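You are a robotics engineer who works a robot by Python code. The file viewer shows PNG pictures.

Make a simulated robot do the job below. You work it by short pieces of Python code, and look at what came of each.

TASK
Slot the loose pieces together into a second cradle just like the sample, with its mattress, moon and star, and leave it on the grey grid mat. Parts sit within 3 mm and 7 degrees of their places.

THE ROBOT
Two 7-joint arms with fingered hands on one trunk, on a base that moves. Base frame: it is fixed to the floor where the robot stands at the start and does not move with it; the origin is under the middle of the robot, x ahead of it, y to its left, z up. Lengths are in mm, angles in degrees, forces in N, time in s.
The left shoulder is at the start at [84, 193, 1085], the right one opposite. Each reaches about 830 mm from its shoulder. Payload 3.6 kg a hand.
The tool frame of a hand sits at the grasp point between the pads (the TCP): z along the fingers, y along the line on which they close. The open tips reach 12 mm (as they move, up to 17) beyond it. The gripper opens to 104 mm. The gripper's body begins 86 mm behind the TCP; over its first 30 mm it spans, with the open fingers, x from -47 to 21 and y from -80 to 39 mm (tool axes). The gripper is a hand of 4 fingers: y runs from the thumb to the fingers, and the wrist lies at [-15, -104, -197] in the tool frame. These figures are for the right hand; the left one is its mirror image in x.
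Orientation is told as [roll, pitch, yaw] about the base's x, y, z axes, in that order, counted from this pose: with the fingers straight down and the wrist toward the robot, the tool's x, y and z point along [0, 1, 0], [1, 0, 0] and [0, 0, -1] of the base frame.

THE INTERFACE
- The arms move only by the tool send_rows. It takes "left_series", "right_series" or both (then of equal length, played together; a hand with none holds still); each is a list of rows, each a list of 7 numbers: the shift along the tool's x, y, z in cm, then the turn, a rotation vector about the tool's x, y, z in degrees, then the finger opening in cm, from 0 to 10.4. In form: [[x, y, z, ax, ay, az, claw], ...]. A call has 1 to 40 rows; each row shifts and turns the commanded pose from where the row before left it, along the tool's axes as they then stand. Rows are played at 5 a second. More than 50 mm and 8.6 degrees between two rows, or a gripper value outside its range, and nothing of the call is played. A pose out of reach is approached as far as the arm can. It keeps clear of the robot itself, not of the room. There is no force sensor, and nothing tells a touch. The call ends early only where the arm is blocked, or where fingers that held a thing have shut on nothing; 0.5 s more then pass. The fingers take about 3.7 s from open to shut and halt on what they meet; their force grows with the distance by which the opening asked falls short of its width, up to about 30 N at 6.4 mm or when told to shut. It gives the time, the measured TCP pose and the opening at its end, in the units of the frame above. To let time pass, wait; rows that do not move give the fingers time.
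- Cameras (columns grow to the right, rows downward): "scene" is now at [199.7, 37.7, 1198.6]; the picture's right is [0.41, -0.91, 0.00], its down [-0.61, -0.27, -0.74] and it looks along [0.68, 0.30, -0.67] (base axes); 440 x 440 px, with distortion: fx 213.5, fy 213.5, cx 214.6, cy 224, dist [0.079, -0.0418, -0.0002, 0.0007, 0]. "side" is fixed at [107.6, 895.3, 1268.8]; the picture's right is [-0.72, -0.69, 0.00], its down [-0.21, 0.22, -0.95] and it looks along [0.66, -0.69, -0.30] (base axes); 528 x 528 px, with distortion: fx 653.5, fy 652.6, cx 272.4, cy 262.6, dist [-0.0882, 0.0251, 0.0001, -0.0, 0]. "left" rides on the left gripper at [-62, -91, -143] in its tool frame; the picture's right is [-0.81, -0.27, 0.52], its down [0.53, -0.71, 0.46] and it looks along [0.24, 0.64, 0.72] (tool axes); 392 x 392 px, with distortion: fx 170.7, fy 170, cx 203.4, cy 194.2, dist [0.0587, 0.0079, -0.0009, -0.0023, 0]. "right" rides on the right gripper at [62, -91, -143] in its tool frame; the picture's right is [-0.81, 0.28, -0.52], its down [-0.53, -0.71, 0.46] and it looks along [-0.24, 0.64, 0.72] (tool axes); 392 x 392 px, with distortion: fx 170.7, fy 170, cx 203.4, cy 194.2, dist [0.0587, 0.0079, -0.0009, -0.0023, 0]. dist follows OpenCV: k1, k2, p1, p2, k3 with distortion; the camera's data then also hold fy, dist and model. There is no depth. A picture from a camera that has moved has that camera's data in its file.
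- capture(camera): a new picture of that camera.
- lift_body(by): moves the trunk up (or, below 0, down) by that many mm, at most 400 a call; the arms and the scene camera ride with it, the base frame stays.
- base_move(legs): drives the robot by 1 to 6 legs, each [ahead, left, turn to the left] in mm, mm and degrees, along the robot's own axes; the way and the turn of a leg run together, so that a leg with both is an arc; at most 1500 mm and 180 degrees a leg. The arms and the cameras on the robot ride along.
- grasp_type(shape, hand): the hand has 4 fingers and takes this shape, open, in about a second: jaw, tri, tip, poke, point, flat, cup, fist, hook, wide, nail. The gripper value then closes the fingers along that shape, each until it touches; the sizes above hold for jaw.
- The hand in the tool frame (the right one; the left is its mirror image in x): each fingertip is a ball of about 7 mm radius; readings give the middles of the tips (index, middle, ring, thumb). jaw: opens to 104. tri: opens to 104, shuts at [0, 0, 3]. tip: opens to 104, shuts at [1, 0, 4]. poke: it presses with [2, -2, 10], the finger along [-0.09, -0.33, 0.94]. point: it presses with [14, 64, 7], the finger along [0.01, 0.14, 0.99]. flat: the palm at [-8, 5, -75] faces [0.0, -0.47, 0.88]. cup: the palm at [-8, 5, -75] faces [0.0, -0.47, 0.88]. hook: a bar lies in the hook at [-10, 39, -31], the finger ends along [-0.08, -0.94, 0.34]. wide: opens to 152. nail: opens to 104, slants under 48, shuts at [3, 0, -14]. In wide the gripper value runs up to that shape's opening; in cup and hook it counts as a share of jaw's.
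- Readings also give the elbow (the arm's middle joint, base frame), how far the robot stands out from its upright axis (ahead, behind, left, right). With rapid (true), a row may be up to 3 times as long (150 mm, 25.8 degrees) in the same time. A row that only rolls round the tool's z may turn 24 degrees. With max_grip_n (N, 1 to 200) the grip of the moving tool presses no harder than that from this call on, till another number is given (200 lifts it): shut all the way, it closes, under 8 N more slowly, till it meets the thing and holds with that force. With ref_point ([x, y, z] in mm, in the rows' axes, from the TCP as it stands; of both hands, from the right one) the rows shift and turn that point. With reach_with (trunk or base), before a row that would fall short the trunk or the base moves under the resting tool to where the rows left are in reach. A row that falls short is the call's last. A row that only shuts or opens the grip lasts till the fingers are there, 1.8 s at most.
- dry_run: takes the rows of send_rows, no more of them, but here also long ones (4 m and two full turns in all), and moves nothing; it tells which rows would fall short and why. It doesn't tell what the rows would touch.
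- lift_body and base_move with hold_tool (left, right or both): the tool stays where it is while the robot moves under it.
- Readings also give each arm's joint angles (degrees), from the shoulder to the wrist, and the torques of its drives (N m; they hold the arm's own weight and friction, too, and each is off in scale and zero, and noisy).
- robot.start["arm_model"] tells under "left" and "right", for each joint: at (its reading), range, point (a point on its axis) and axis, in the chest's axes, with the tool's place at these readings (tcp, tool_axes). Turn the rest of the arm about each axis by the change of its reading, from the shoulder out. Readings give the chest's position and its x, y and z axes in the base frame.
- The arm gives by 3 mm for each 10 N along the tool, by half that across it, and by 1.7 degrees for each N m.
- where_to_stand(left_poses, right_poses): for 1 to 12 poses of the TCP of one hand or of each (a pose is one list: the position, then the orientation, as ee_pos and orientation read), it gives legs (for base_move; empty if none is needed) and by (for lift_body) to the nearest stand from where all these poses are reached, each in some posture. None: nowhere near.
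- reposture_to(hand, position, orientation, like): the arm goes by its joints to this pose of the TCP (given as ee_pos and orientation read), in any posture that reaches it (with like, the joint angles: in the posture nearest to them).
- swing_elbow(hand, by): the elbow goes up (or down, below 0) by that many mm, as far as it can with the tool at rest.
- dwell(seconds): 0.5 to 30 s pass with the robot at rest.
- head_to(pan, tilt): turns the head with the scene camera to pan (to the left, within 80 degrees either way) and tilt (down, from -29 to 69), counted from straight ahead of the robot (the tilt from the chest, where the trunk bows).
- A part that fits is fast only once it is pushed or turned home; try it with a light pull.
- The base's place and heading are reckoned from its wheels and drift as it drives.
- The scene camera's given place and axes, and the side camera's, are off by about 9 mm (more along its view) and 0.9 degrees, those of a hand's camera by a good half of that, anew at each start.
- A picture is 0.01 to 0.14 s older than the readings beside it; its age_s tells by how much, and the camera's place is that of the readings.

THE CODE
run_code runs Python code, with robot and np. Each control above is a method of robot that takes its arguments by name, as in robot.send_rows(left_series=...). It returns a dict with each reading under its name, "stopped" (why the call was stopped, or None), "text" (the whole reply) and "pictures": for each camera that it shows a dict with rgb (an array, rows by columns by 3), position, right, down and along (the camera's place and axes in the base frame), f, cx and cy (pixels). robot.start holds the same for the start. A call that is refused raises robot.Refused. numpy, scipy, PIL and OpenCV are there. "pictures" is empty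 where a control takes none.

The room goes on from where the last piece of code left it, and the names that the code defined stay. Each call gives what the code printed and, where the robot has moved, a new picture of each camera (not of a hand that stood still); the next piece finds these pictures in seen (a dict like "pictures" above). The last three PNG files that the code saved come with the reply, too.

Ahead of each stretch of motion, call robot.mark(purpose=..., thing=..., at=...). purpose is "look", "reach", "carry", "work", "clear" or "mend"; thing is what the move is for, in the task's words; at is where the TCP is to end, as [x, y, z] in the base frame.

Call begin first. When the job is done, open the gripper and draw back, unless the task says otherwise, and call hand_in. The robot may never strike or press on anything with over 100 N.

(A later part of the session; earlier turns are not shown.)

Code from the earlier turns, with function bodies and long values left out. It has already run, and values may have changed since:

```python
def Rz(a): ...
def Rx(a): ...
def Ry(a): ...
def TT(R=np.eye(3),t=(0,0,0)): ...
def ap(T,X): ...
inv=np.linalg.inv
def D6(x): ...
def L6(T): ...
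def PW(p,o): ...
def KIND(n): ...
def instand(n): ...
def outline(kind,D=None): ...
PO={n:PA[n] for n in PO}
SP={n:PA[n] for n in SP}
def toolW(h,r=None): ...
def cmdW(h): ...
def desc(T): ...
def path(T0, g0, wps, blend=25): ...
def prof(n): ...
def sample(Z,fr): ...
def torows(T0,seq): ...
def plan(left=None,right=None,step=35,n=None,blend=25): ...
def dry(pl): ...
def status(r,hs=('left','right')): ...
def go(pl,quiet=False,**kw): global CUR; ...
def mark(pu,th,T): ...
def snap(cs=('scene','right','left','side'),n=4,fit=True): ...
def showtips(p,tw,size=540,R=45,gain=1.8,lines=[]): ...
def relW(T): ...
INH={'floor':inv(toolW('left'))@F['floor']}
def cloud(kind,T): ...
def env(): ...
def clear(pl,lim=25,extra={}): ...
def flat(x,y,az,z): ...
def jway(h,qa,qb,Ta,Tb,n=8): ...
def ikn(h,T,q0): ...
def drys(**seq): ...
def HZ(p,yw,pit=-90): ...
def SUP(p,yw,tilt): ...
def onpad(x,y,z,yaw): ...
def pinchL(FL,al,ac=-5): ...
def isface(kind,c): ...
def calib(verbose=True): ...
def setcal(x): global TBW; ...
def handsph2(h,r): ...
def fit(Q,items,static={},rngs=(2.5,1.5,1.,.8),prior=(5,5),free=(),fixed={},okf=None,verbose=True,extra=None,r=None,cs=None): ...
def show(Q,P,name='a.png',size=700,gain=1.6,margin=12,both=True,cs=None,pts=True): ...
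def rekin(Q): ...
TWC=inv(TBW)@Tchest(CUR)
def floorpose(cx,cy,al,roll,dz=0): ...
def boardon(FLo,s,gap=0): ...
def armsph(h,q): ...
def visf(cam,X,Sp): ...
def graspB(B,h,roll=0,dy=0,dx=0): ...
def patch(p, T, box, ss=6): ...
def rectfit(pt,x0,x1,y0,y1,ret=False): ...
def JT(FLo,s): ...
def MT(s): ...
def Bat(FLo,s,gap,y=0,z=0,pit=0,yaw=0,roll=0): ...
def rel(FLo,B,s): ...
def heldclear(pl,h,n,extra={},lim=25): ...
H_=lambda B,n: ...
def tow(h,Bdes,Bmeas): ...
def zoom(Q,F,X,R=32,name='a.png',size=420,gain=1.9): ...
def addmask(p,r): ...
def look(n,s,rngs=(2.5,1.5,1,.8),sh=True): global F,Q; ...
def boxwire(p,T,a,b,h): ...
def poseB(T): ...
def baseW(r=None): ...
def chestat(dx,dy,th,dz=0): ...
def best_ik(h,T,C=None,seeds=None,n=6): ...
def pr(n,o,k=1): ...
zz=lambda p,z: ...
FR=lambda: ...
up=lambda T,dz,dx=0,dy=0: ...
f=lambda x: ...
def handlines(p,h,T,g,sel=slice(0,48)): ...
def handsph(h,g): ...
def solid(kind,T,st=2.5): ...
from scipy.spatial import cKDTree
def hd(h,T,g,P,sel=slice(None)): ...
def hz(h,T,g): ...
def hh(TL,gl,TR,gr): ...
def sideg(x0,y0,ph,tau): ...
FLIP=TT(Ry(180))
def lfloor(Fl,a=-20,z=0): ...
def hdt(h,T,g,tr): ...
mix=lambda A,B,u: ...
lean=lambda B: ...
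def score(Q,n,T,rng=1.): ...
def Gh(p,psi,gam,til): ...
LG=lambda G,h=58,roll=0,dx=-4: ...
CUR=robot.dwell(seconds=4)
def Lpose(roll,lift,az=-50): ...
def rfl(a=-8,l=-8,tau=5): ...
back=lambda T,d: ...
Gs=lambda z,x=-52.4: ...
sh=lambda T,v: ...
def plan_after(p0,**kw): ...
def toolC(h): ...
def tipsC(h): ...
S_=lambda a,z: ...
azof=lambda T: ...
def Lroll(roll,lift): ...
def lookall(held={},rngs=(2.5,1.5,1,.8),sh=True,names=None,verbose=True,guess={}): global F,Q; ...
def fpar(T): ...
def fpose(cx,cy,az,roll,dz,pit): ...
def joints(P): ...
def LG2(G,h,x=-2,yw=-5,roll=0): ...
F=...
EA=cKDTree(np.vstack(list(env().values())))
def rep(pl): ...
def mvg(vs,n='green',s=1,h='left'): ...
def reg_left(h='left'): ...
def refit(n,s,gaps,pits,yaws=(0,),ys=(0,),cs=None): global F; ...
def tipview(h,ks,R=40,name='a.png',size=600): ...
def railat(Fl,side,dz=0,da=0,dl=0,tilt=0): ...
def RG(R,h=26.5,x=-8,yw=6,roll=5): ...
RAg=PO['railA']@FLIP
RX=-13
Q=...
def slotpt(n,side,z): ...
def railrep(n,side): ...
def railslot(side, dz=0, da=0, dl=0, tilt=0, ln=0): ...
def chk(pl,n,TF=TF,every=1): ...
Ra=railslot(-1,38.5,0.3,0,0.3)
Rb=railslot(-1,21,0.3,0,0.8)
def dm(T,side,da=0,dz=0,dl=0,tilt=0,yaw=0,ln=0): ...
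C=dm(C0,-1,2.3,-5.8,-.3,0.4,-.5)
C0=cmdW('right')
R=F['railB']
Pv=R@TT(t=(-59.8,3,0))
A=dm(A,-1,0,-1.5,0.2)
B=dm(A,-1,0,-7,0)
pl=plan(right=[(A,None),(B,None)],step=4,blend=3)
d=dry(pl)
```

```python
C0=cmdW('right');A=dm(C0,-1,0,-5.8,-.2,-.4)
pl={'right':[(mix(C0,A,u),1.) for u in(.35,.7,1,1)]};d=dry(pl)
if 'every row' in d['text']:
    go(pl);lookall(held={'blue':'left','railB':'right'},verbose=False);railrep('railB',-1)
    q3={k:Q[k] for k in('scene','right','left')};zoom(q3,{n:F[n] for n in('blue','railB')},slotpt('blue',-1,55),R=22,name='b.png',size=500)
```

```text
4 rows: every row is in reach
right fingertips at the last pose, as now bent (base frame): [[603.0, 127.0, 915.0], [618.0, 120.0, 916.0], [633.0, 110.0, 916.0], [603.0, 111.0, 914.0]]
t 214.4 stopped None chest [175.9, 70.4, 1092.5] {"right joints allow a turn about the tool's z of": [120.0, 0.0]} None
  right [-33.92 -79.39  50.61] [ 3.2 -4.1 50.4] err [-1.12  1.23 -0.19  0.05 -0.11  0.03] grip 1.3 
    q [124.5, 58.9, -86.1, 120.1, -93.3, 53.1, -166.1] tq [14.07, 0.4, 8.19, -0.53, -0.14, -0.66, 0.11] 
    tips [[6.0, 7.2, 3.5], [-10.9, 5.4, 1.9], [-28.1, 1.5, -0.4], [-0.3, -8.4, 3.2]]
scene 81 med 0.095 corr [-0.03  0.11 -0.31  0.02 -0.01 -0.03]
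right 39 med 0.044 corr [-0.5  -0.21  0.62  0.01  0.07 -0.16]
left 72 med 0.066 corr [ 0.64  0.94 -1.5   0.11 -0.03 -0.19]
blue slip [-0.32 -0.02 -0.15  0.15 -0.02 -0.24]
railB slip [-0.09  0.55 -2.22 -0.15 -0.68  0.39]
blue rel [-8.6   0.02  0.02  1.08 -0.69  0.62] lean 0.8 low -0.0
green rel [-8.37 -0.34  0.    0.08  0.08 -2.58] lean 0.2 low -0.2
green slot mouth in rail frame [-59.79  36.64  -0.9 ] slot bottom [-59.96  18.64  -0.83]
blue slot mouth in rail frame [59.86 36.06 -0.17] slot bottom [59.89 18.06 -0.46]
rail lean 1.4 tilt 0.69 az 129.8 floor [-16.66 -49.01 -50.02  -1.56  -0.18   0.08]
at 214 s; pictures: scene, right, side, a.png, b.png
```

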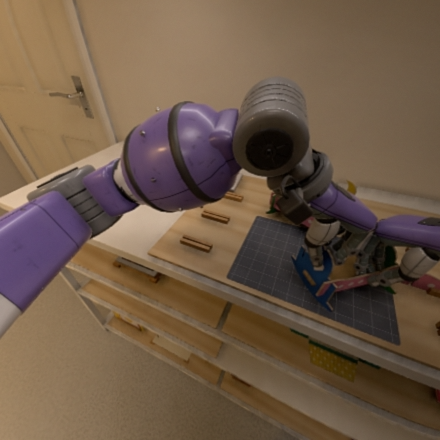

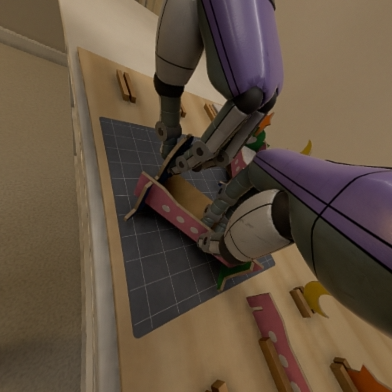

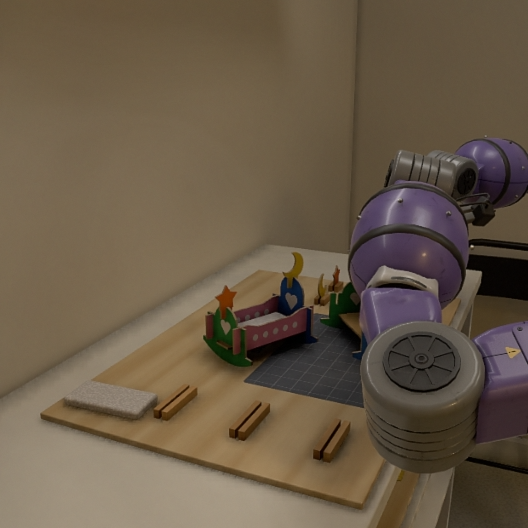

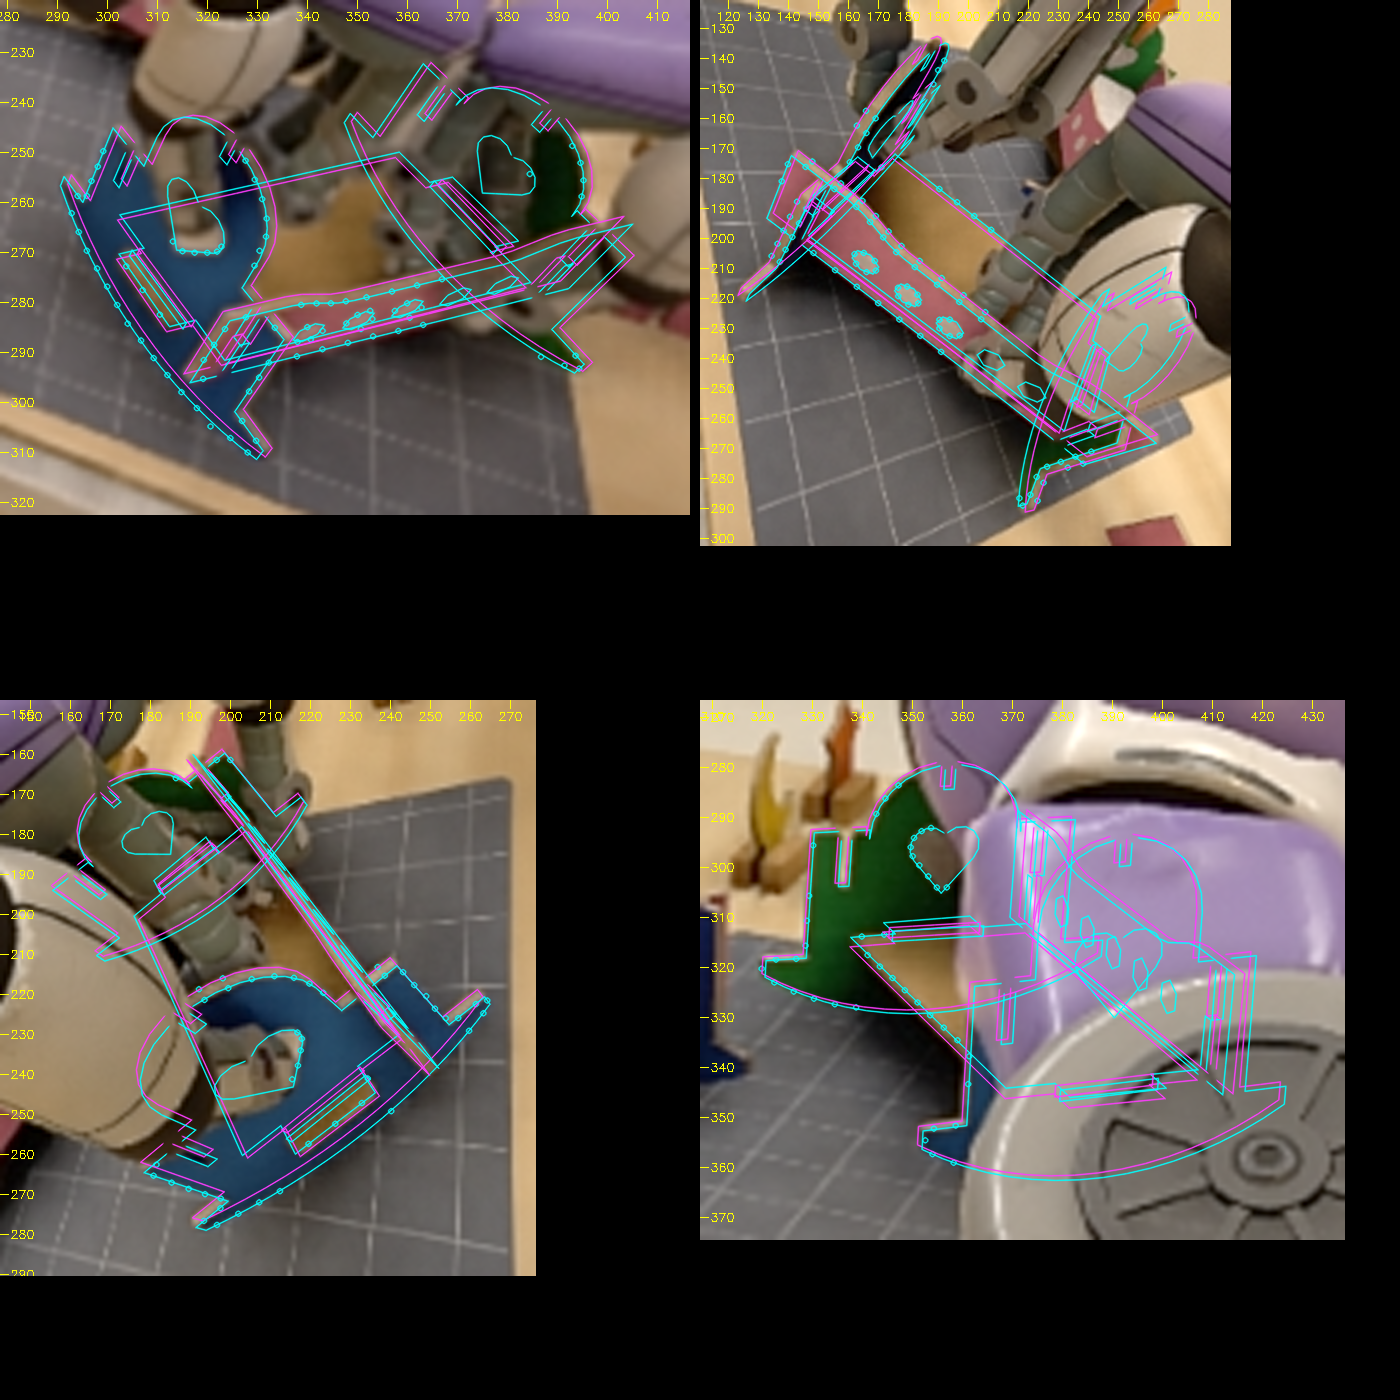

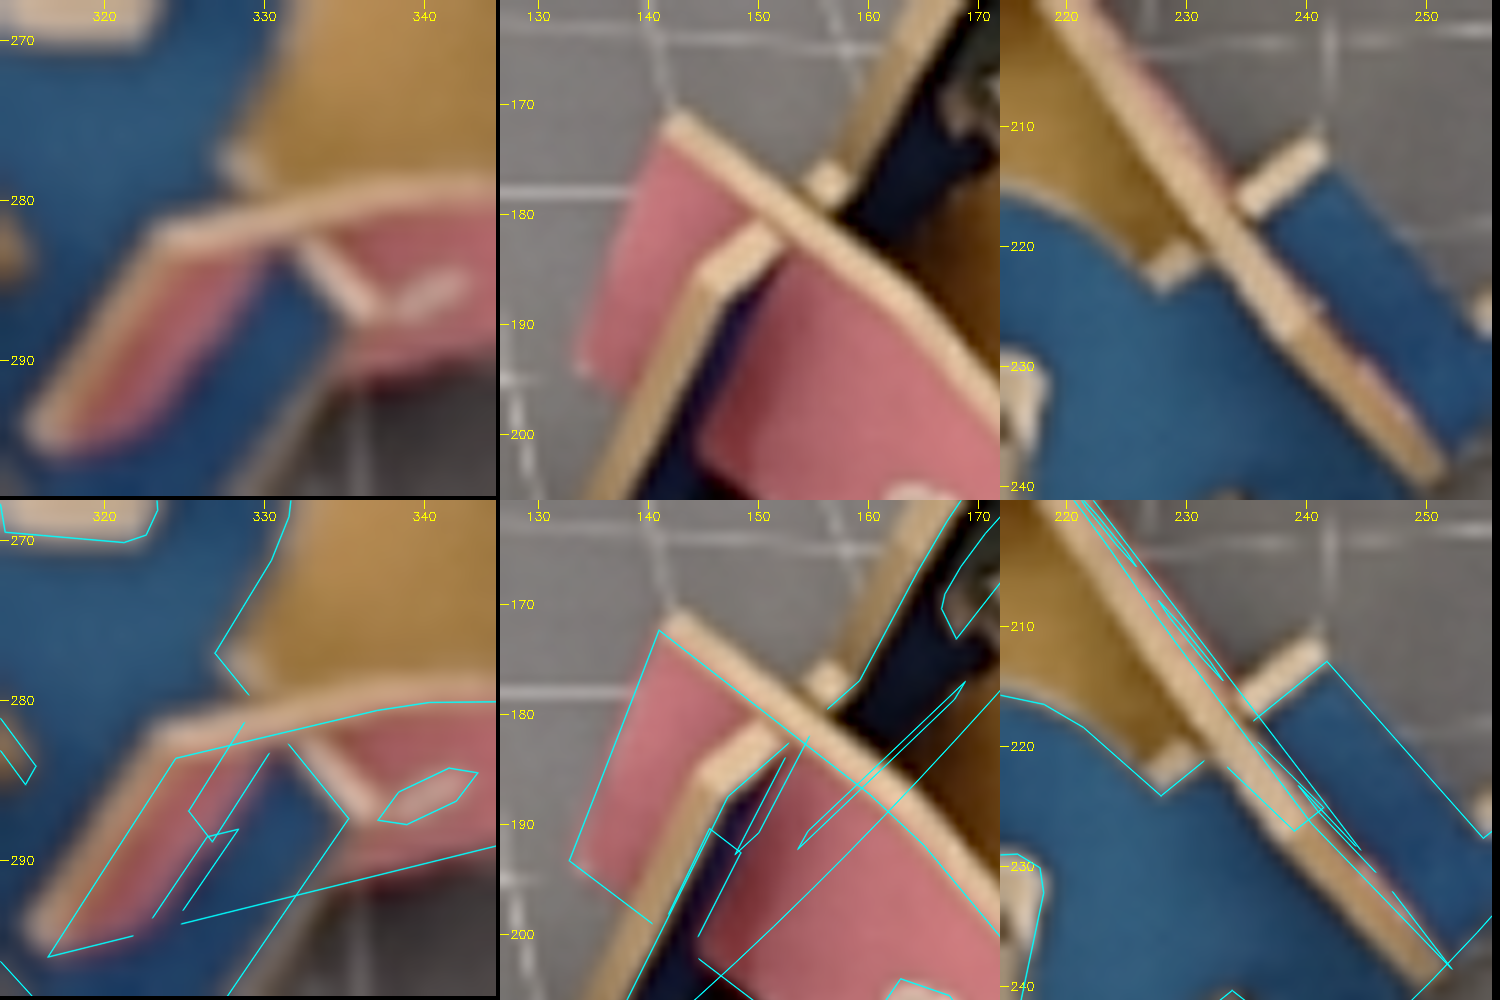

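```python
I0=inv(PW((-31.44,-81.97,73.81),(4.9,-4.5,50.6)))
IA=INH['railB'].copy()
for daz in(0,-3,-6,-10):
    Fl=fpose(-16.7,-49,-50+daz,0,0,0)
    print(daz,desc(railat(Fl,1,40)@inv(IA)))
    for dz,tl in((42,0),(21,0),(15,3),(0,0)):
        T=railat(Fl,1,dz,0,0,tl)@inv(IA);print('  ',dz,best_ik('right',T,TWC,[np.array(CUR['right_joint angles'])]),hdt('right',T,2,EA),hdt('right',T,20,EA))
    drys(right=[up(cmdW('right'),60)]+[railat(Fl,1,dz,0,0,tl)@inv(IA) for dz,tl in((42,0),(21,0),(15,3),(0,0))])
```

```text
0 [ 16.51 -37.34  91.32] [ 2.73 -2.64 50.67]
   42 [(np.float64(0.034540174893999125), np.float64(4.110933777010445), array([ 125.22,   45.02,  -79.78,  105.39,  -90.82,   61.27, -167.89]), array([-198.71, -373.71,  229.03]), array([ -36.52, -140.47,  284.58]))] 16.4 13.9
   21 [(np.float64(0.035846878476490054), np.float64(4.423607848178932), array([ 126.51,   45.73,  -85.29,  106.15,  -91.29,   56.58, -167.58]), array([-201.12, -376.42,  231.51]), array([ -36.53, -140.47,  263.58]))] 14.8 12.8
   15 [(np.float64(0.04373211790338768), np.float64(2.29246541428148), array([ 121.21,   45.98,  -80.12,  104.7 ,  -90.47,   57.83, -169.71]), array([-201.78, -377.69,  212.12]), array([ -29.31, -149.07,  254.29]))] 12.4 10.3
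   0 [(np.float64(0.037148609597257166), np.float64(4.858479893618778), array([ 128.05,   46.03,  -91.12,  106.64,  -91.83,   51.76, -167.14]), array([-202.36, -377.6 ,  234.9 ]), array([ -36.53, -140.46,  242.58]))] 13.6 8.5
    every row is in reach
-3 [ 17.07 -39.09  91.32] [ 2.73 -2.64 47.67]
   42 [(np.float64(0.02243702090757033), np.float64(8.541605104997501), array([ 127.89,   45.62,  -83.17,  106.57,  -92.06,   59.65, -163.46]), array([-201.32, -376.04,  238.35]), array([ -41.27, -139.31,  284.58]))] 15.3 12.2
   21 [(np.float64(0.022605853291571575), np.float64(9.131649152240527), array([ 129.04,   46.14,  -88.48,  107.34,  -92.88,   55.14, -162.87]), array([-203.25, -378.08,  240.27]), array([ -41.27, -139.31,  263.58]))] 14.1 11.3
   15 [(np.float64(0.028280797972117223), np.float64(6.968547327128675), array([ 124.9 ,   46.76,  -84.93,  106.03,  -91.44,   55.23, -165.03]), array([-204.51, -380.73,  224.92]), array([ -34.52, -148.28,  254.28]))] 12.9 9.7
   0 [(np.float64(0.022596388774301823), np.float64(9.884822616850244), array([ 130.28,   46.28,  -93.91,  107.82,  -93.89,   50.59, -162.12]), array([-204.02, -378.7 ,  242.57]), array([ -41.27, -139.31,  242.58]))] 13.9 8.4
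    every row is in reach
-6 [ 17.54 -40.88  91.32] [ 2.73 -2.64 44.67]
   42 [(np.float64(0.014111680174728332), np.float64(13.037474245623315), array([ 129.35,   45.98,  -84.96,  107.72,  -93.98,   59.17, -158.96]), array([-203.09, -377.5 ,  243.4 ]), array([ -45.96, -137.91,  284.58]))] 15.1 11.5
   21 [(np.float64(0.013755576054706172), np.float64(13.866084738541957), array([ 130.08,   46.42,  -89.72,  108.49,  -95.25,   55.02, -158.13]), array([-204.62, -379.22,  243.81]), array([ -45.96, -137.91,  263.58]))] 14.0 10.2
   15 [(np.float64(0.017494621995324117), np.float64(11.82159465280975), array([ 127.34,   47.26,  -88.02,  107.34,  -93.26,   53.82, -160.18]), array([-206.7 , -382.7 ,  233.22]), array([ -39.68, -147.22,  254.28]))] 14.0 10.3
   0 [(np.float64(0.013245302184677715), np.float64(14.864719583992155), array([ 130.76,   46.52,  -94.43,  108.97,  -96.76,   50.94, -157.14]), array([-205.09, -379.71,  244.16]), array([ -45.96, -137.91,  242.58]))] 14.7 9.1
    every row is in reach
-10 [ 18.03 -43.28  91.32] [ 2.73 -2.64 40.67]
   42 [(np.float64(0.0072948269951509225), np.float64(18.928310704472977), array([ 129.58,   46.25,  -85.1 ,  109.19,  -97.3 ,   60.11, -153.07]), array([-204.14, -378.63,  244.14]), array([ -52.08, -135.66,  284.58]))] 16.2 11.8
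   21 [(np.float64(0.006821548472197099), np.float64(19.955578170019834), array([ 129.61,   46.67,  -89.  ,  109.96,  -99.09,   56.53, -152.04]), array([-205.36, -380.28,  242.16]), array([ -52.08, -135.66,  263.58]))] 15.2 10.5
   15 [(np.float64(0.008654167512460976), np.float64(18.287173853755945), array([ 128.15,   47.71,  -88.96,  109.02,  -96.89,   54.08, -153.71]), array([-208.55, -384.52,  235.9 ]), array([ -46.47, -145.39,  254.28]))] 16.8 12.3
   0 [(np.float64(0.006293297072388486), np.float64(21.120028046434953), array([ 129.55,   46.83,  -92.79,  110.45, -101.13,   53.07, -150.88]), array([-205.73, -380.97,  239.91]), array([ -52.08, -135.66,  242.58]))] 16.8 11.2
    every row is in reach
at 214 s; pictures: scene, side
```

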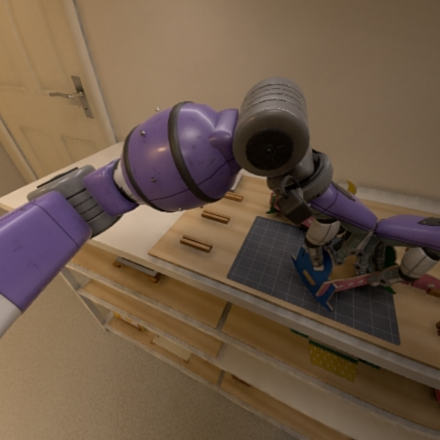

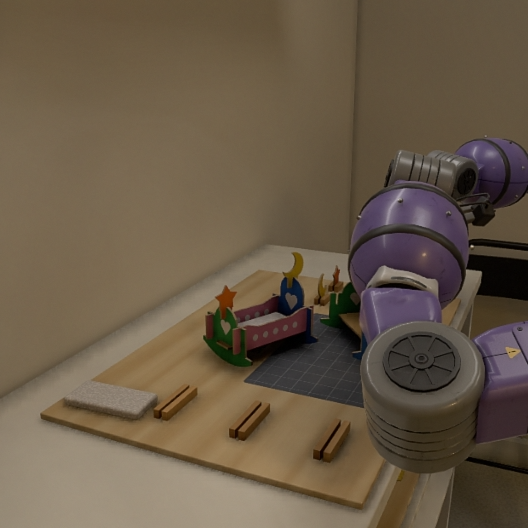

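```python
TC=toolC('right');print([(g,hh(toolC('left'),2,TC,g),hd('right',TC,g,solid('green',F['green'],2.5))) for g in(2,15,22)])
print(desc(RG(RAg,x=RX,roll=4)),L6(inv(PO['railA']@FLIP)@RAg),azof(RAg),lean(RAg))
fr=np.vstack([solid(KIND(n),F[n],2.5) for n in('green','blue','floor','railB')]);TF=cKDTree(fr)
C0=cmdW('right');GA=RG(RAg,x=RX,roll=4)
p0={'right':[(dm(C0,-1,0,.6),15.),(dm(C0,-1,0,.6),15.)]}
W1=dm(C0,-1,-3,46,-3);W2=up(mix(W1,up(GA,75),.5),8);W3=up(GA,60);W4=up(GA,32)
pl=plan_after(p0,right=[(W1,18,1.6),(W2,20),(W3,22),(W4,22,1.5)],step=30,blend=22);dry(pl)
MS=np.array([(107.8,y,z) for y in np.r_[-210:-158:4,-285:-232:4] for z in range(0,56,4)]);TMS=cKDTree(MS)
for T,g in pl['right']: print(T[:3,3].round(0),round(g),hdt('right',T,g,TF),hh(toolC('left'),2,T,g),hdt('right',T,g,EA),hdt('right',T,g,TMS))
print(hdt('right',GA,22,TMS))
```

```text
[(2, (7.5, (18, 9)), (13.6, 29)), (15, (6.8, (18, 9)), (14.5, 29)), (22, (6.4, (18, 9)), (15.0, 29))]
[  23.05 -235.27   26.17] [4.3  0.24 6.21] [ 0.  0.  0. -0.  0. -0.] 90.2072081925238 -0.3
17 rows: every row is in reach
right fingertips at the last pose, as now bent (base frame): [[716.0, 0.0, 922.0], [722.0, -17.0, 923.0], [726.0, -34.0, 924.0], [705.0, -12.0, 923.0]]
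[-36. -80.  51.] 15 3.6 (6.9, (18, 9)) 47.4 124.6
[-36. -80.  51.] 15 3.6 (6.9, (18, 9)) 47.4 124.6
[-36. -80.  55.] 15 3.5 (6.5, (18, 8)) 48.9 125.1
[-36. -81.  65.] 16 5.5 (6.4, (18, 7)) 52.9 126.4
[-36. -83.  81.] 17 14.0 (7.2, (18, 6)) 59.5 128.7
[-34. -89.  95.] 18 14.2 (16.5, (18, 4)) 64.2 127.2
[ -28. -105.   99.] 19 15.0 (36.5, (18, 4)) 59.8 115.2
[ -21. -124.  102.] 19 19.5 (59.3, (18, 4)) 57.4 102.3
[ -14. -142.  104.] 20 26.4 (82.3, (18, 4)) 58.5 93.3
[  -6. -161.  105.] 20 39.2 (105.2, (18, 4)) 57.3 87.8
[   1. -179.  101.] 21 49.1 (127.6, (6, 0)) 53.8 80.4
[   8. -198.   96.] 21 63.9 (137.4, (53, 63)) 50.6 72.7
[  16. -216.   91.] 21 81.8 (139.7, (53, 63)) 50.0 64.6
[  22. -231.   84.] 22 96.9 (141.1, (53, 63)) 43.8 56.3
[  23. -235.   71.] 22 99.7 (137.7, (53, 63)) 32.2 48.3
[  23. -235.   61.] 22 99.5 (134.9, (53, 63)) 24.6 44.4
[  23. -235.   58.] 22 99.5 (134.0, (53, 63)) 22.2 43.1
31.4
at 214 s; pictures: scene, side
```

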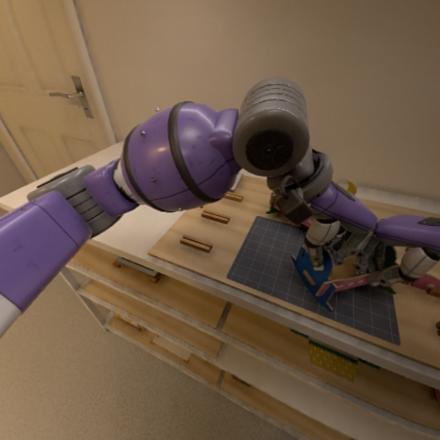

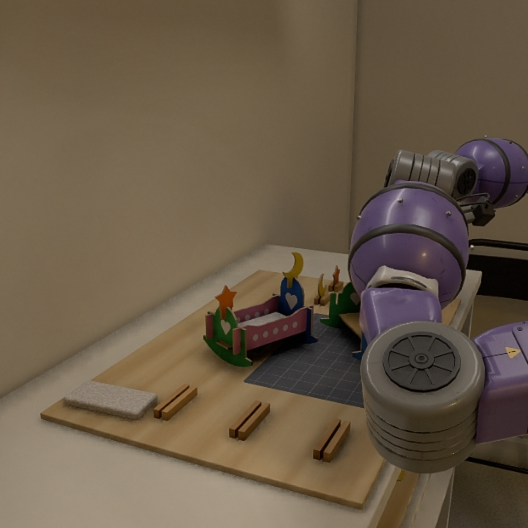

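```python
mark('clear','pink side rail',W1)
go({'right':[(dm(C0,-1,0,.6),16.),(dm(C0,-1,0,.6),16.)]},quiet=True)
lookall(held={'blue':'left'},verbose=False,sh=False);railrep('railB',-1);print(ap(inv(F['railB']),tipsC('right')).round(1))
```

```text
scene 81 med 0.106 corr [-0.1   0.22 -0.19  0.02 -0.   -0.03]
right 39 med 0.043 corr [-0.6  -0.24  0.6   0.02  0.07 -0.16]
left 73 med 0.062 corr [ 0.66  0.91 -1.54  0.1  -0.03 -0.19]
blue slip [ 1.93  0.04 -0.3   0.23 -0.89  1.28]
blue rel [-9.5   0.14 -0.03  0.16 -0.36 -0.91] lean 0.5 low 0.1
green rel [-8.4   0.02 -0.02  0.04 -0.73 -2.5 ] lean -0.6 low -0.3
green slot mouth in rail frame [-59.13  36.94  -0.56] slot bottom [-59.52  18.95  -0.59]
blue slot mouth in rail frame [60.19 35.99 -0.43] slot bottom [60.15 17.99 -0.51]
rail lean -0.6 tilt 0.7 az 130.7 floor [-18.4  -49.68 -49.37   0.75  -0.08   0.19]
[[ -4.5  20.9  15.2]
 [-20.7  20.1  16.6]
 [-37.9  23.6  19.6]
 [-14.8  19.3 -13.8]]
at 216 s; pictures: scene, right, side
```

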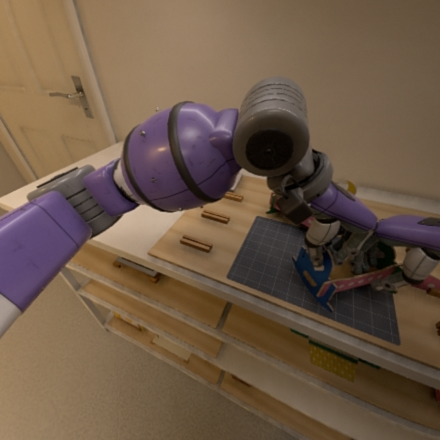

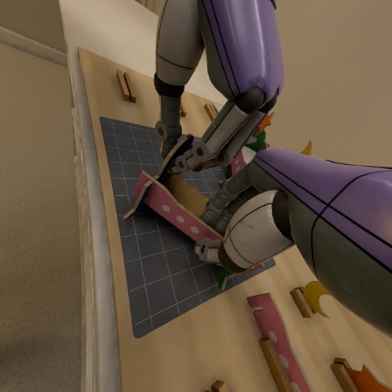

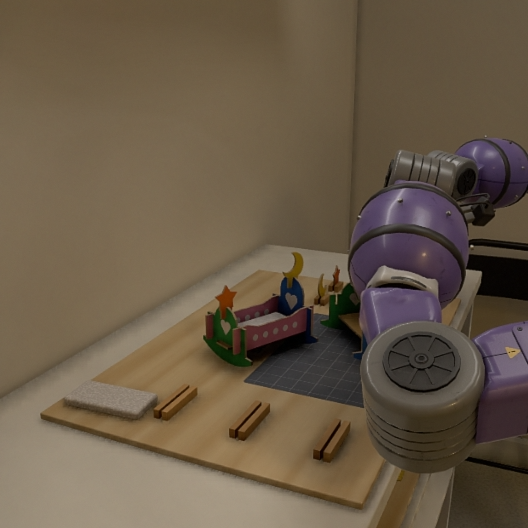

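```python
mark('reach','second pink side rail',GA)
pl=plan(right=[(W1,18,1.6),(W2,20),(W3,22),(W4,22,1.5)],step=30,blend=22);d=dry(pl)
if 'every row' in d['text']:
    go(pl);lookall(held={'blue':'left'},verbose=False);railrep('railB',-1)
    PA=fit(Q,{'railA':RAg},static={**SP,**F},okf=instand);print(ap(inv(PA['railA']),tipsC('right')).round(1));show(Q,PA,'b.png',cs=('scene','right','left'))
    for s in(-1,1): print(s,[np.linalg.norm(slotpt('green',s,z)-slotpt('blue',s,z)).round(2) for z in(26,44,62)])
```

```text
15 rows: every row is in reach
right fingertips at the last pose, as now bent (base frame): [[724.0, 3.0, 922.0], [730.0, -13.0, 921.0], [738.0, -28.0, 924.0], [699.0, -15.0, 923.0]]
t 219.2 stopped None chest [175.2, 70.5, 1095.6] {"right joints allow a turn about the tool's z of": [320.0, -20.0]} None
  right [  24.22 -235.14   59.31] [4.2 0.1 5.9] err [ 0.09  1.17 -1.15 -0.16 -0.1   0.3 ] grip 22.0 
    q [128.3, 69.3, -88.6, 113.4, -107.6, 64.1, -135.9] tq [12.66, -0.08, 8.35, -1.36, -0.39, -0.53, 0.04] 
    tips [[5.3, 18.0, 3.6], [-12.4, 17.9, 4.8], [-28.4, 18.1, 0.2], [1.2, -19.4, 2.4]]
scene 82 med 0.109 corr [-0.16  0.13 -0.02  0.01  0.   -0.03]
right 20 med 0.025 corr [-0.85  0.2  -1.42 -0.07 -0.29  0.07]
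left 74 med 0.068 corr [ 0.71  0.9  -1.6   0.12 -0.04 -0.19]
blue slip [ 0.21 -0.04 -0.    0.1   0.28 -0.02]
blue rel [-9.19  0.08  0.09  0.28 -0.28 -0.94] lean 0.4 low 0.1
green rel [-9.02  0.05  0.01  0.38 -0.46 -1.92] lean -0.4 low -0.2
green slot mouth in rail frame [-59.48  36.33  -0.37] slot bottom [-59.81  18.33  -0.25]
blue slot mouth in rail frame [60.09 35.5  -0.25] slot bottom [59.99 17.5  -0.34]
rail lean -0.6 tilt 0.73 az 130.8 floor [-18.3  -49.75 -49.08   0.63  -0.13   0.12]
railA [  22.88 -222.26   -0.23] chg [-0.08  0.04  0.31 -0.22  0.01 -0.14] sd [0.1  0.24 0.13 0.2  0.1  0.22] {'scene': (14, 0.4), 'right': (32, 0.4), 'left': (20, 0.5)}
[[ -3.7  56.1  16.5]
 [-21.2  53.7  18.1]
 [-37.4  57.1  19.9]
 [-11.6  57.1 -20.4]]
-1 [np.float64(120.04), np.float64(119.81), np.float64(119.57)]
1 [np.float64(121.14), np.float64(120.91), np.float64(120.67)]
at 219 s; pictures: scene, right, side, a.png, b.png
```

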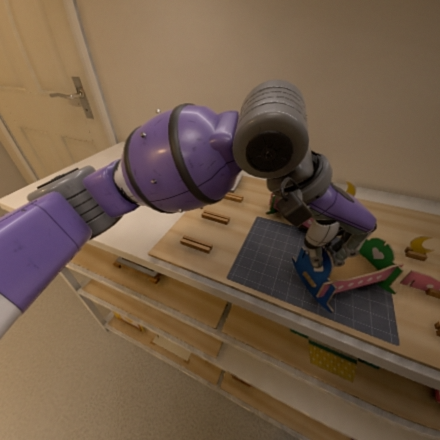

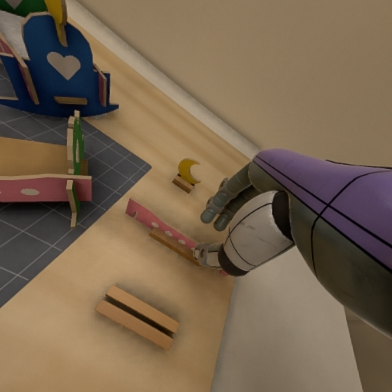

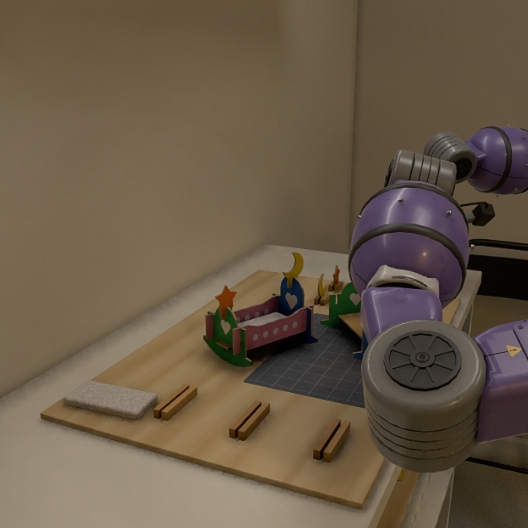

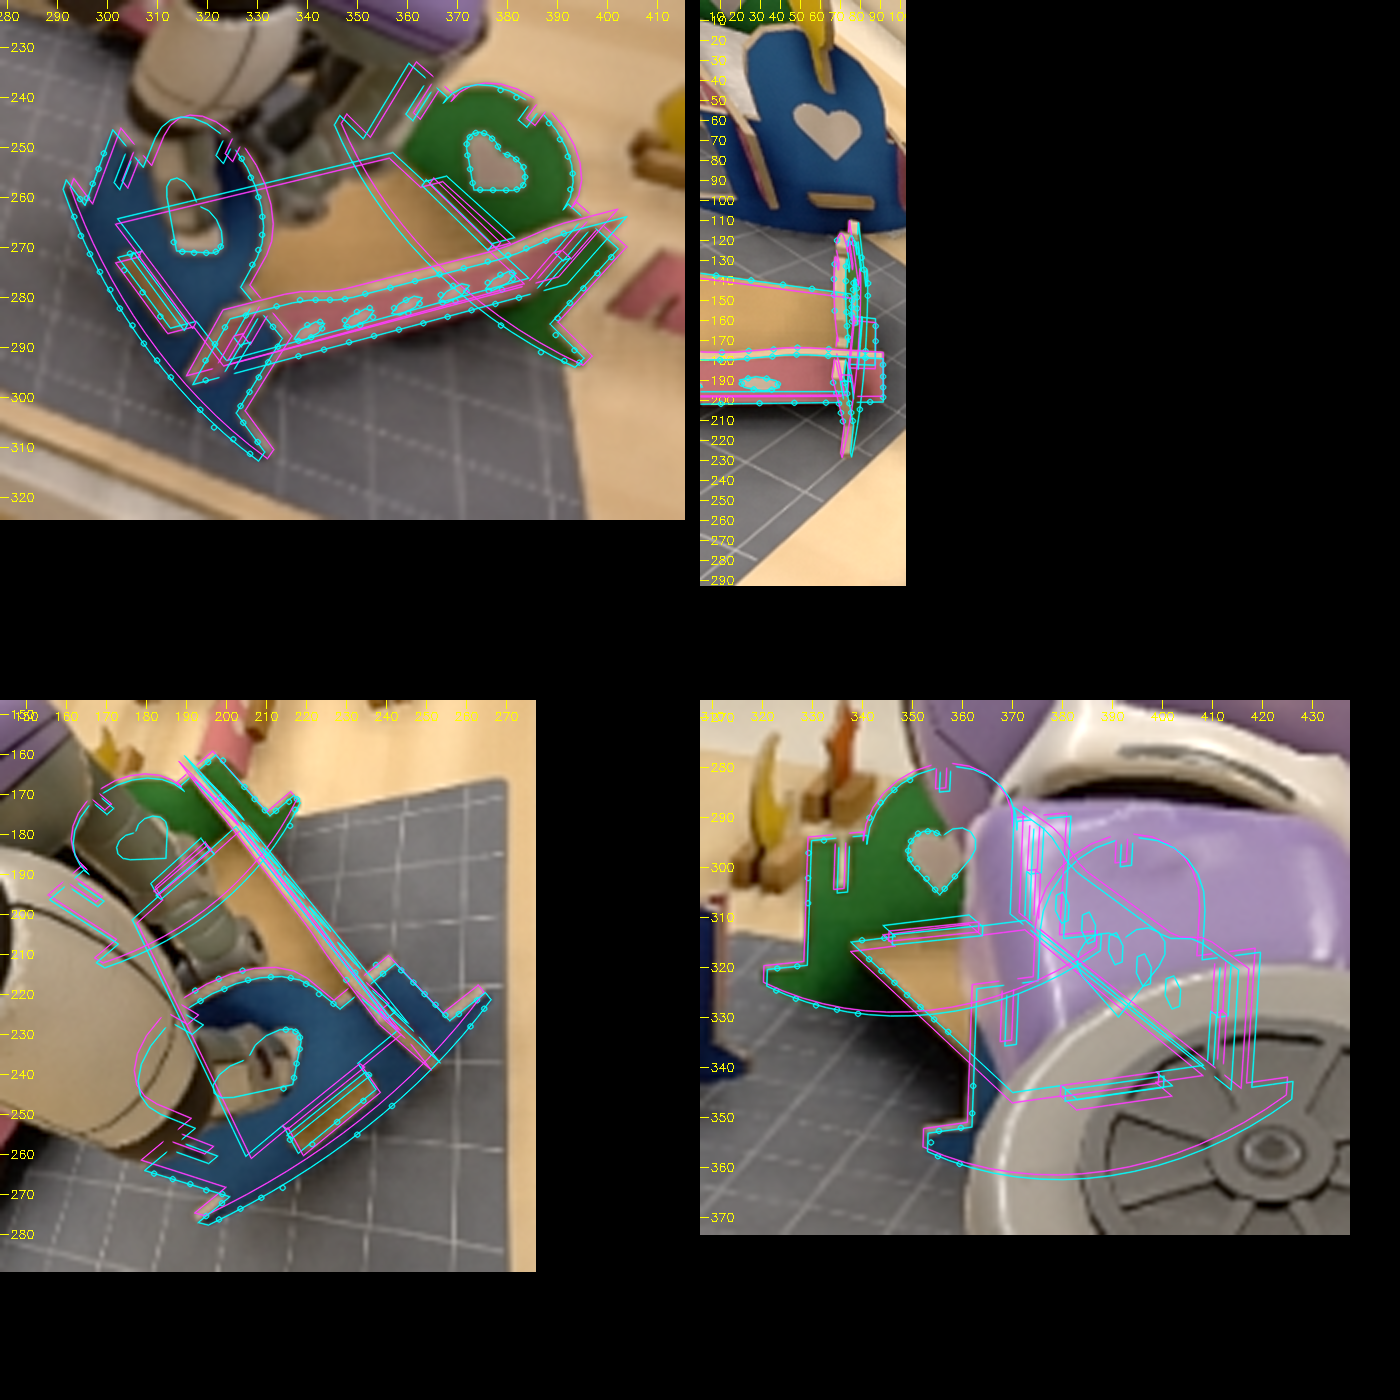

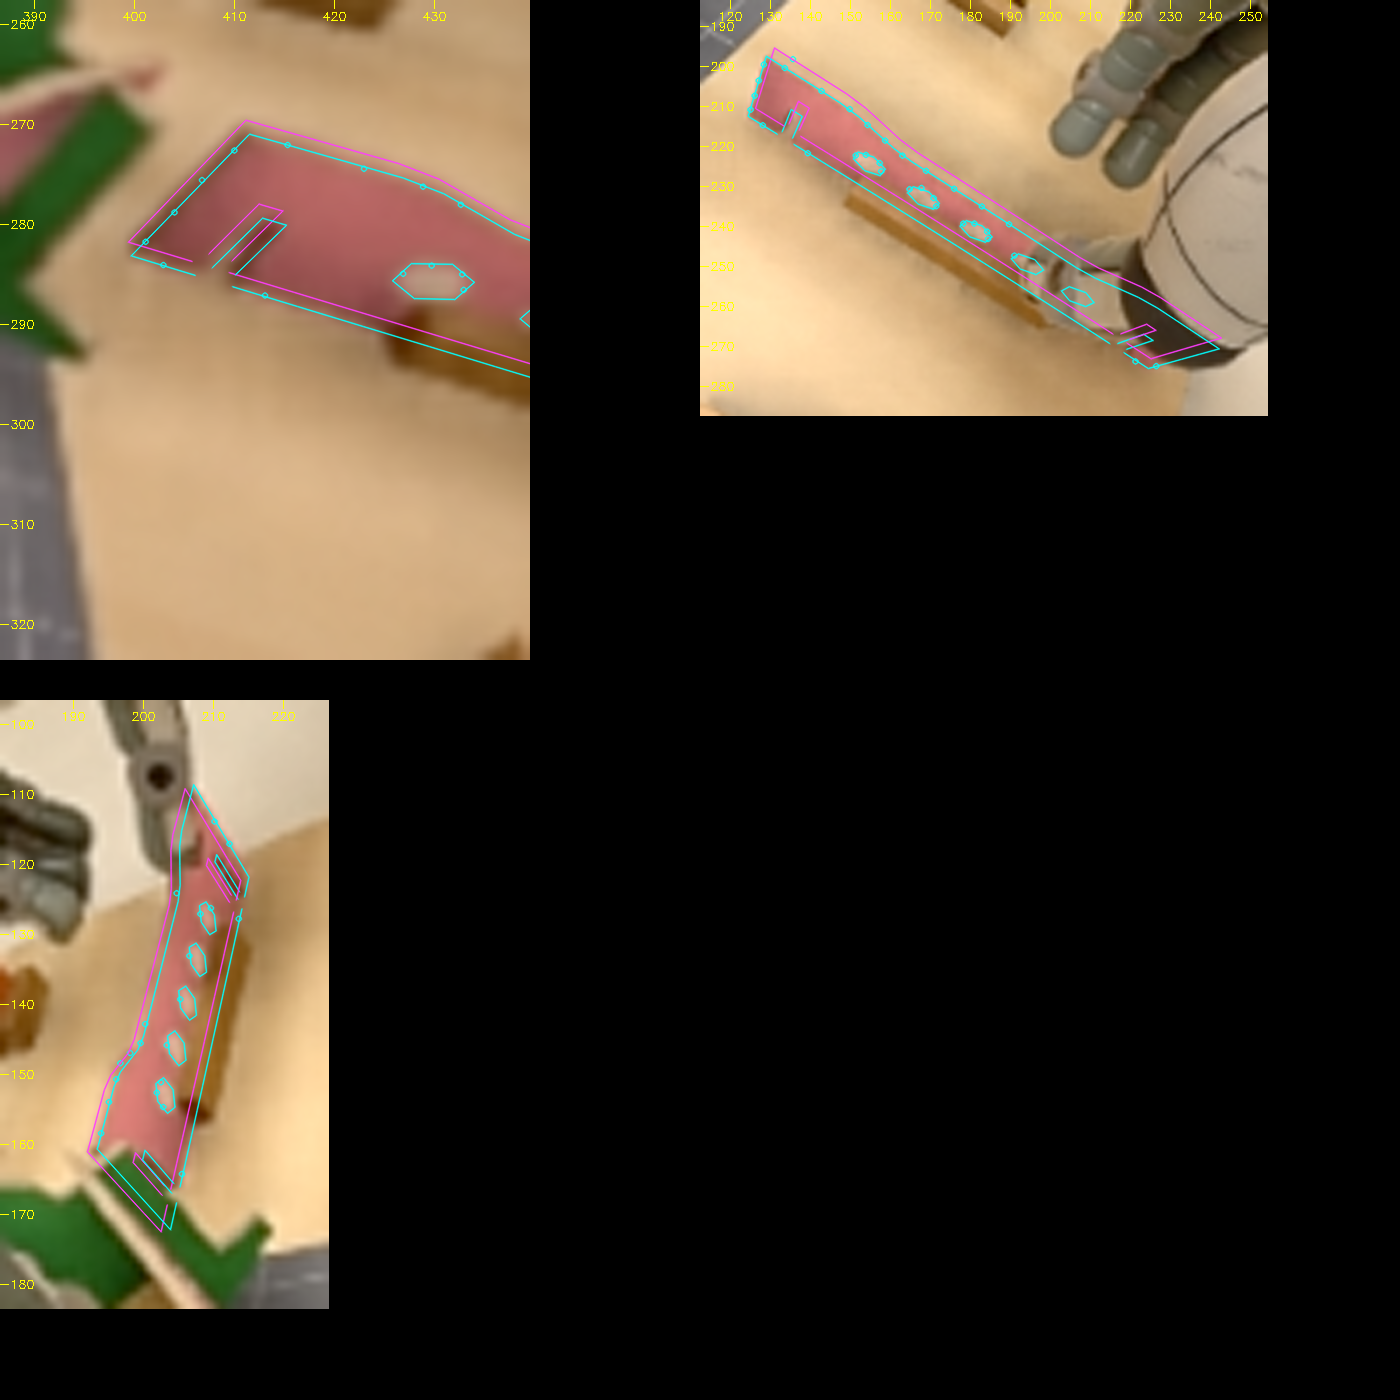

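```python
cl=[hh(toolC('left'),2,railslot(1,dz)@inv(IA),g)[0] for dz,g in((42,2),(20,2),(0,2),(0,16))];print(cl)
RAg=PA['railA'];Tg=tow('right',RG(RAg,x=RX,roll=4),toolC('right'));Tg=up(Tg,.6,.3)
pl=plan(right=[(Tg,14)],step=14);pl['right']+=[(Tg,14)]+[(Tg,1.0)]*3
d=dry(pl)
if 'every row' in d['text'] and min(cl)>3:
    go(pl,max_grip_n=8);Q=snap();print(ap(inv(RAg),tipsC('right')).round(1))
    if 1<CUR['right_grip_width']<4.5:
        INH['railA']=inv(toolC('right'))@RAg@D6(np.array([0,0,-1.5,3,-3,0.]))
        C0=cmdW('right');T1=up(C0,28);T2=up(C0,69,18,6)@TT(Rz(-6))
        mark('carry','second pink side rail',H_(railslot(1),'railA'))
        pl=plan(right=[(T1,None,1.6),(T2,None)],step=16,blend=12);d=dry(pl)
        if 'every row' in d['text']:
            go(pl);PO.pop('railA');ST={**SP,**PO};lookall(held={'blue':'left','railA':'right'},rngs=(4,2.5,1.5,1,.8),names=['railA']);print(azof(F['railA']),lean(F['railA']),F['railA'][2,0],L6(inv(IA)@INH['railA']))
```

```text
[18.9, 15.6, 11.9, 11.9]
8 rows: every row is in reach
right fingertips at the last pose, as now bent (base frame): [[728.0, 3.0, 890.0], [736.0, -13.0, 889.0], [743.0, -28.0, 892.0], [698.0, -19.0, 891.0]]
t 221.9 stopped None chest [175.1, 70.4, 1095.6] {"right joints allow a turn about the tool's z of": [330.0, -20.0]} None
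  right [  24.79 -236.83   26.11] [4.1 0.2 6.5] err [ 0.3   0.28 -0.19 -0.01 -0.06  0.03] grip 1.0 
    q [124.3, 69.7, -89.9, 113.3, -111.0, 60.0, -135.5] tq [13.39, 0.62, 8.93, -0.86, -0.54, -0.74, 0.16] 
    tips [[6.0, 6.4, 3.8], [-11.2, 4.6, 3.0], [-27.6, 2.2, 0.9], [-0.2, -9.2, 3.9]]
scene 83 med 0.103 corr [ 0.05  0.24 -0.11  0.02 -0.03 -0.02]
right 17 med 0.009 corr [-0.04 -0.42 -0.37  0.1  -0.12  0.1 ]
left 74 med 0.063 corr [ 0.63  1.03 -1.5   0.12 -0.02 -0.19]
[[ -6.8  23.4   7.6]
 [-24.1  22.9   7.7]
 [-40.8  23.8   7.1]
 [-14.6  22.8  -7.2]]
at 222 s; pictures: scene, right, side
```

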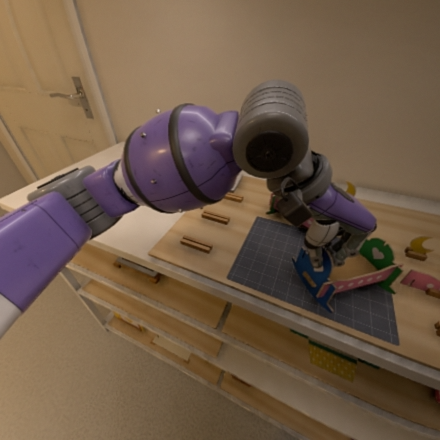

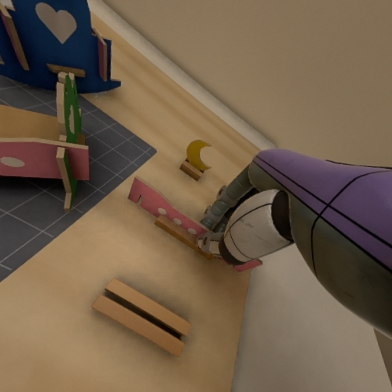

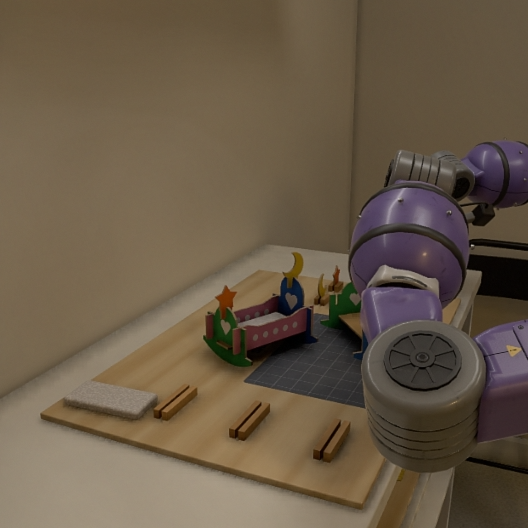

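```python
INH['railA']=inv(toolC('right'))@RAg@D6(np.array([0,0,0,1,-2,0.]))
C0=cmdW('right');T1=up(C0,28);T2=up(C0,69,18,6)@TT(Rz(-6))
mark('carry','second pink side rail',H_(railslot(1),'railA'))
pl=plan(right=[(T1,None,1.6),(T2,None)],step=16,blend=12);d=dry(pl)
if 'every row' in d['text']:
    go(pl);PO.pop('railA');ST={**SP,**PO};lookall(held={'blue':'left','railA':'right'},rngs=(4,2.5,1.5,1,.8),names=['railA']);print(azof(F['railA']),lean(F['railA']),F['railA'][2,0],L6(inv(IA)@INH['railA']))
```

```text
9 rows: every row is in reach
right fingertips at the last pose, as now bent (base frame): [[731.0, 10.0, 959.0], [740.0, -5.0, 959.0], [746.0, -21.0, 960.0], [722.0, -3.0, 960.0]]
t 224.0 stopped None chest [176.4, 70.8, 1094.2] {"right joints allow a turn about the tool's z of": [170.0, -10.0]} None
  right [  42.92 -231.16   94.41] [ 4.1 -0.2 12.3] err [-0.13  0.36  0.48  0.01 -0.06  0.22] grip 0.7 
    q [132.4, 65.9, -87.2, 106.1, -98.8, 65.2, -147.7] tq [13.69, 0.05, 9.11, -1.09, -0.25, -0.75, 0.07] 
    tips [[6.0, 6.4, 3.8], [-11.2, 4.6, 3.0], [-27.6, 2.2, 0.9], [-0.2, -8.3, 2.9]]
scene 82 med 0.106 corr [-0.16  0.33  0.16  0.03  0.01 -0.04]
right 20 med 0.045 corr [-0.08 -0.86 -1.01 -0.07 -0.1  -0.01]
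left 74 med 0.067 corr [ 0.7   1.05 -1.52  0.13 -0.04 -0.19]
floor [-16.8  -50.19  26.2 ] chg [ 1.48  0.56 -0.32  0.73 -0.15 -0.51] sd [0.13 0.08 0.1  0.17 0.11 0.13] {'scene': (4, 1.0), 'right': (7, 0.4), 'left': (5, 0.2), 'side': (10, 0.2)}
blue [-55.14  -5.28  -0.47] chg [-1.43 -0.46 -2.81  1.81  1.02 -1.03] sd [0.14 0.14 0.11 0.1  0.09 0.13] {'scene': (39, 0.4), 'left': (40, 0.4), 'side': (7, 0.5)}
green [ 22.07 -95.51  -0.34] chg [-0.38 -0.12 -0.64 -2.28  0.02 -0.39] sd [0.15 0.08 0.12 0.1  0.07 0.15] {'scene': (37, 0.9), 'right': (39, 0.9), 'left': (9, 0.2), 'side': (27, 0.5)}
railB [-40.9  -71.06  25.44] chg [-2.33 -0.94  0.58  0.05 -0.38 -0.65] sd [0.18 0.25 0.12 0.12 0.15 0.3 ] {'scene': (54, 0.5), 'right': (33, 0.5)}
railA [  40.42 -216.48   69.27] chg [ 0.39  0.66  1.25  2.66 -1.18  0.45] sd [0.08 0.16 0.11 0.17 0.08 0.11] {'scene': (6, 0.4), 'right': (46, 0.4), 'left': (44, 0.4)}
blue slip [-1.42 -0.36 -2.78  1.91  1.   -0.98]
railA slip [ 0.31  0.91  1.14  2.65 -1.19  0.45]
blue rel [-9.68  0.11  0.03  0.    1.42  0.6 ] lean -1.5 low -0.5
green rel [-8.8   0.16  0.11  0.07  1.96 -1.39] lean 1.9 low -0.3
92.81961733441199 -3.5 0.0074820759765134885 [ 1.08 -1.13  0.33  0.69  1.11 -0.55]
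at 224 s; pictures: scene, right, side, a.png
```

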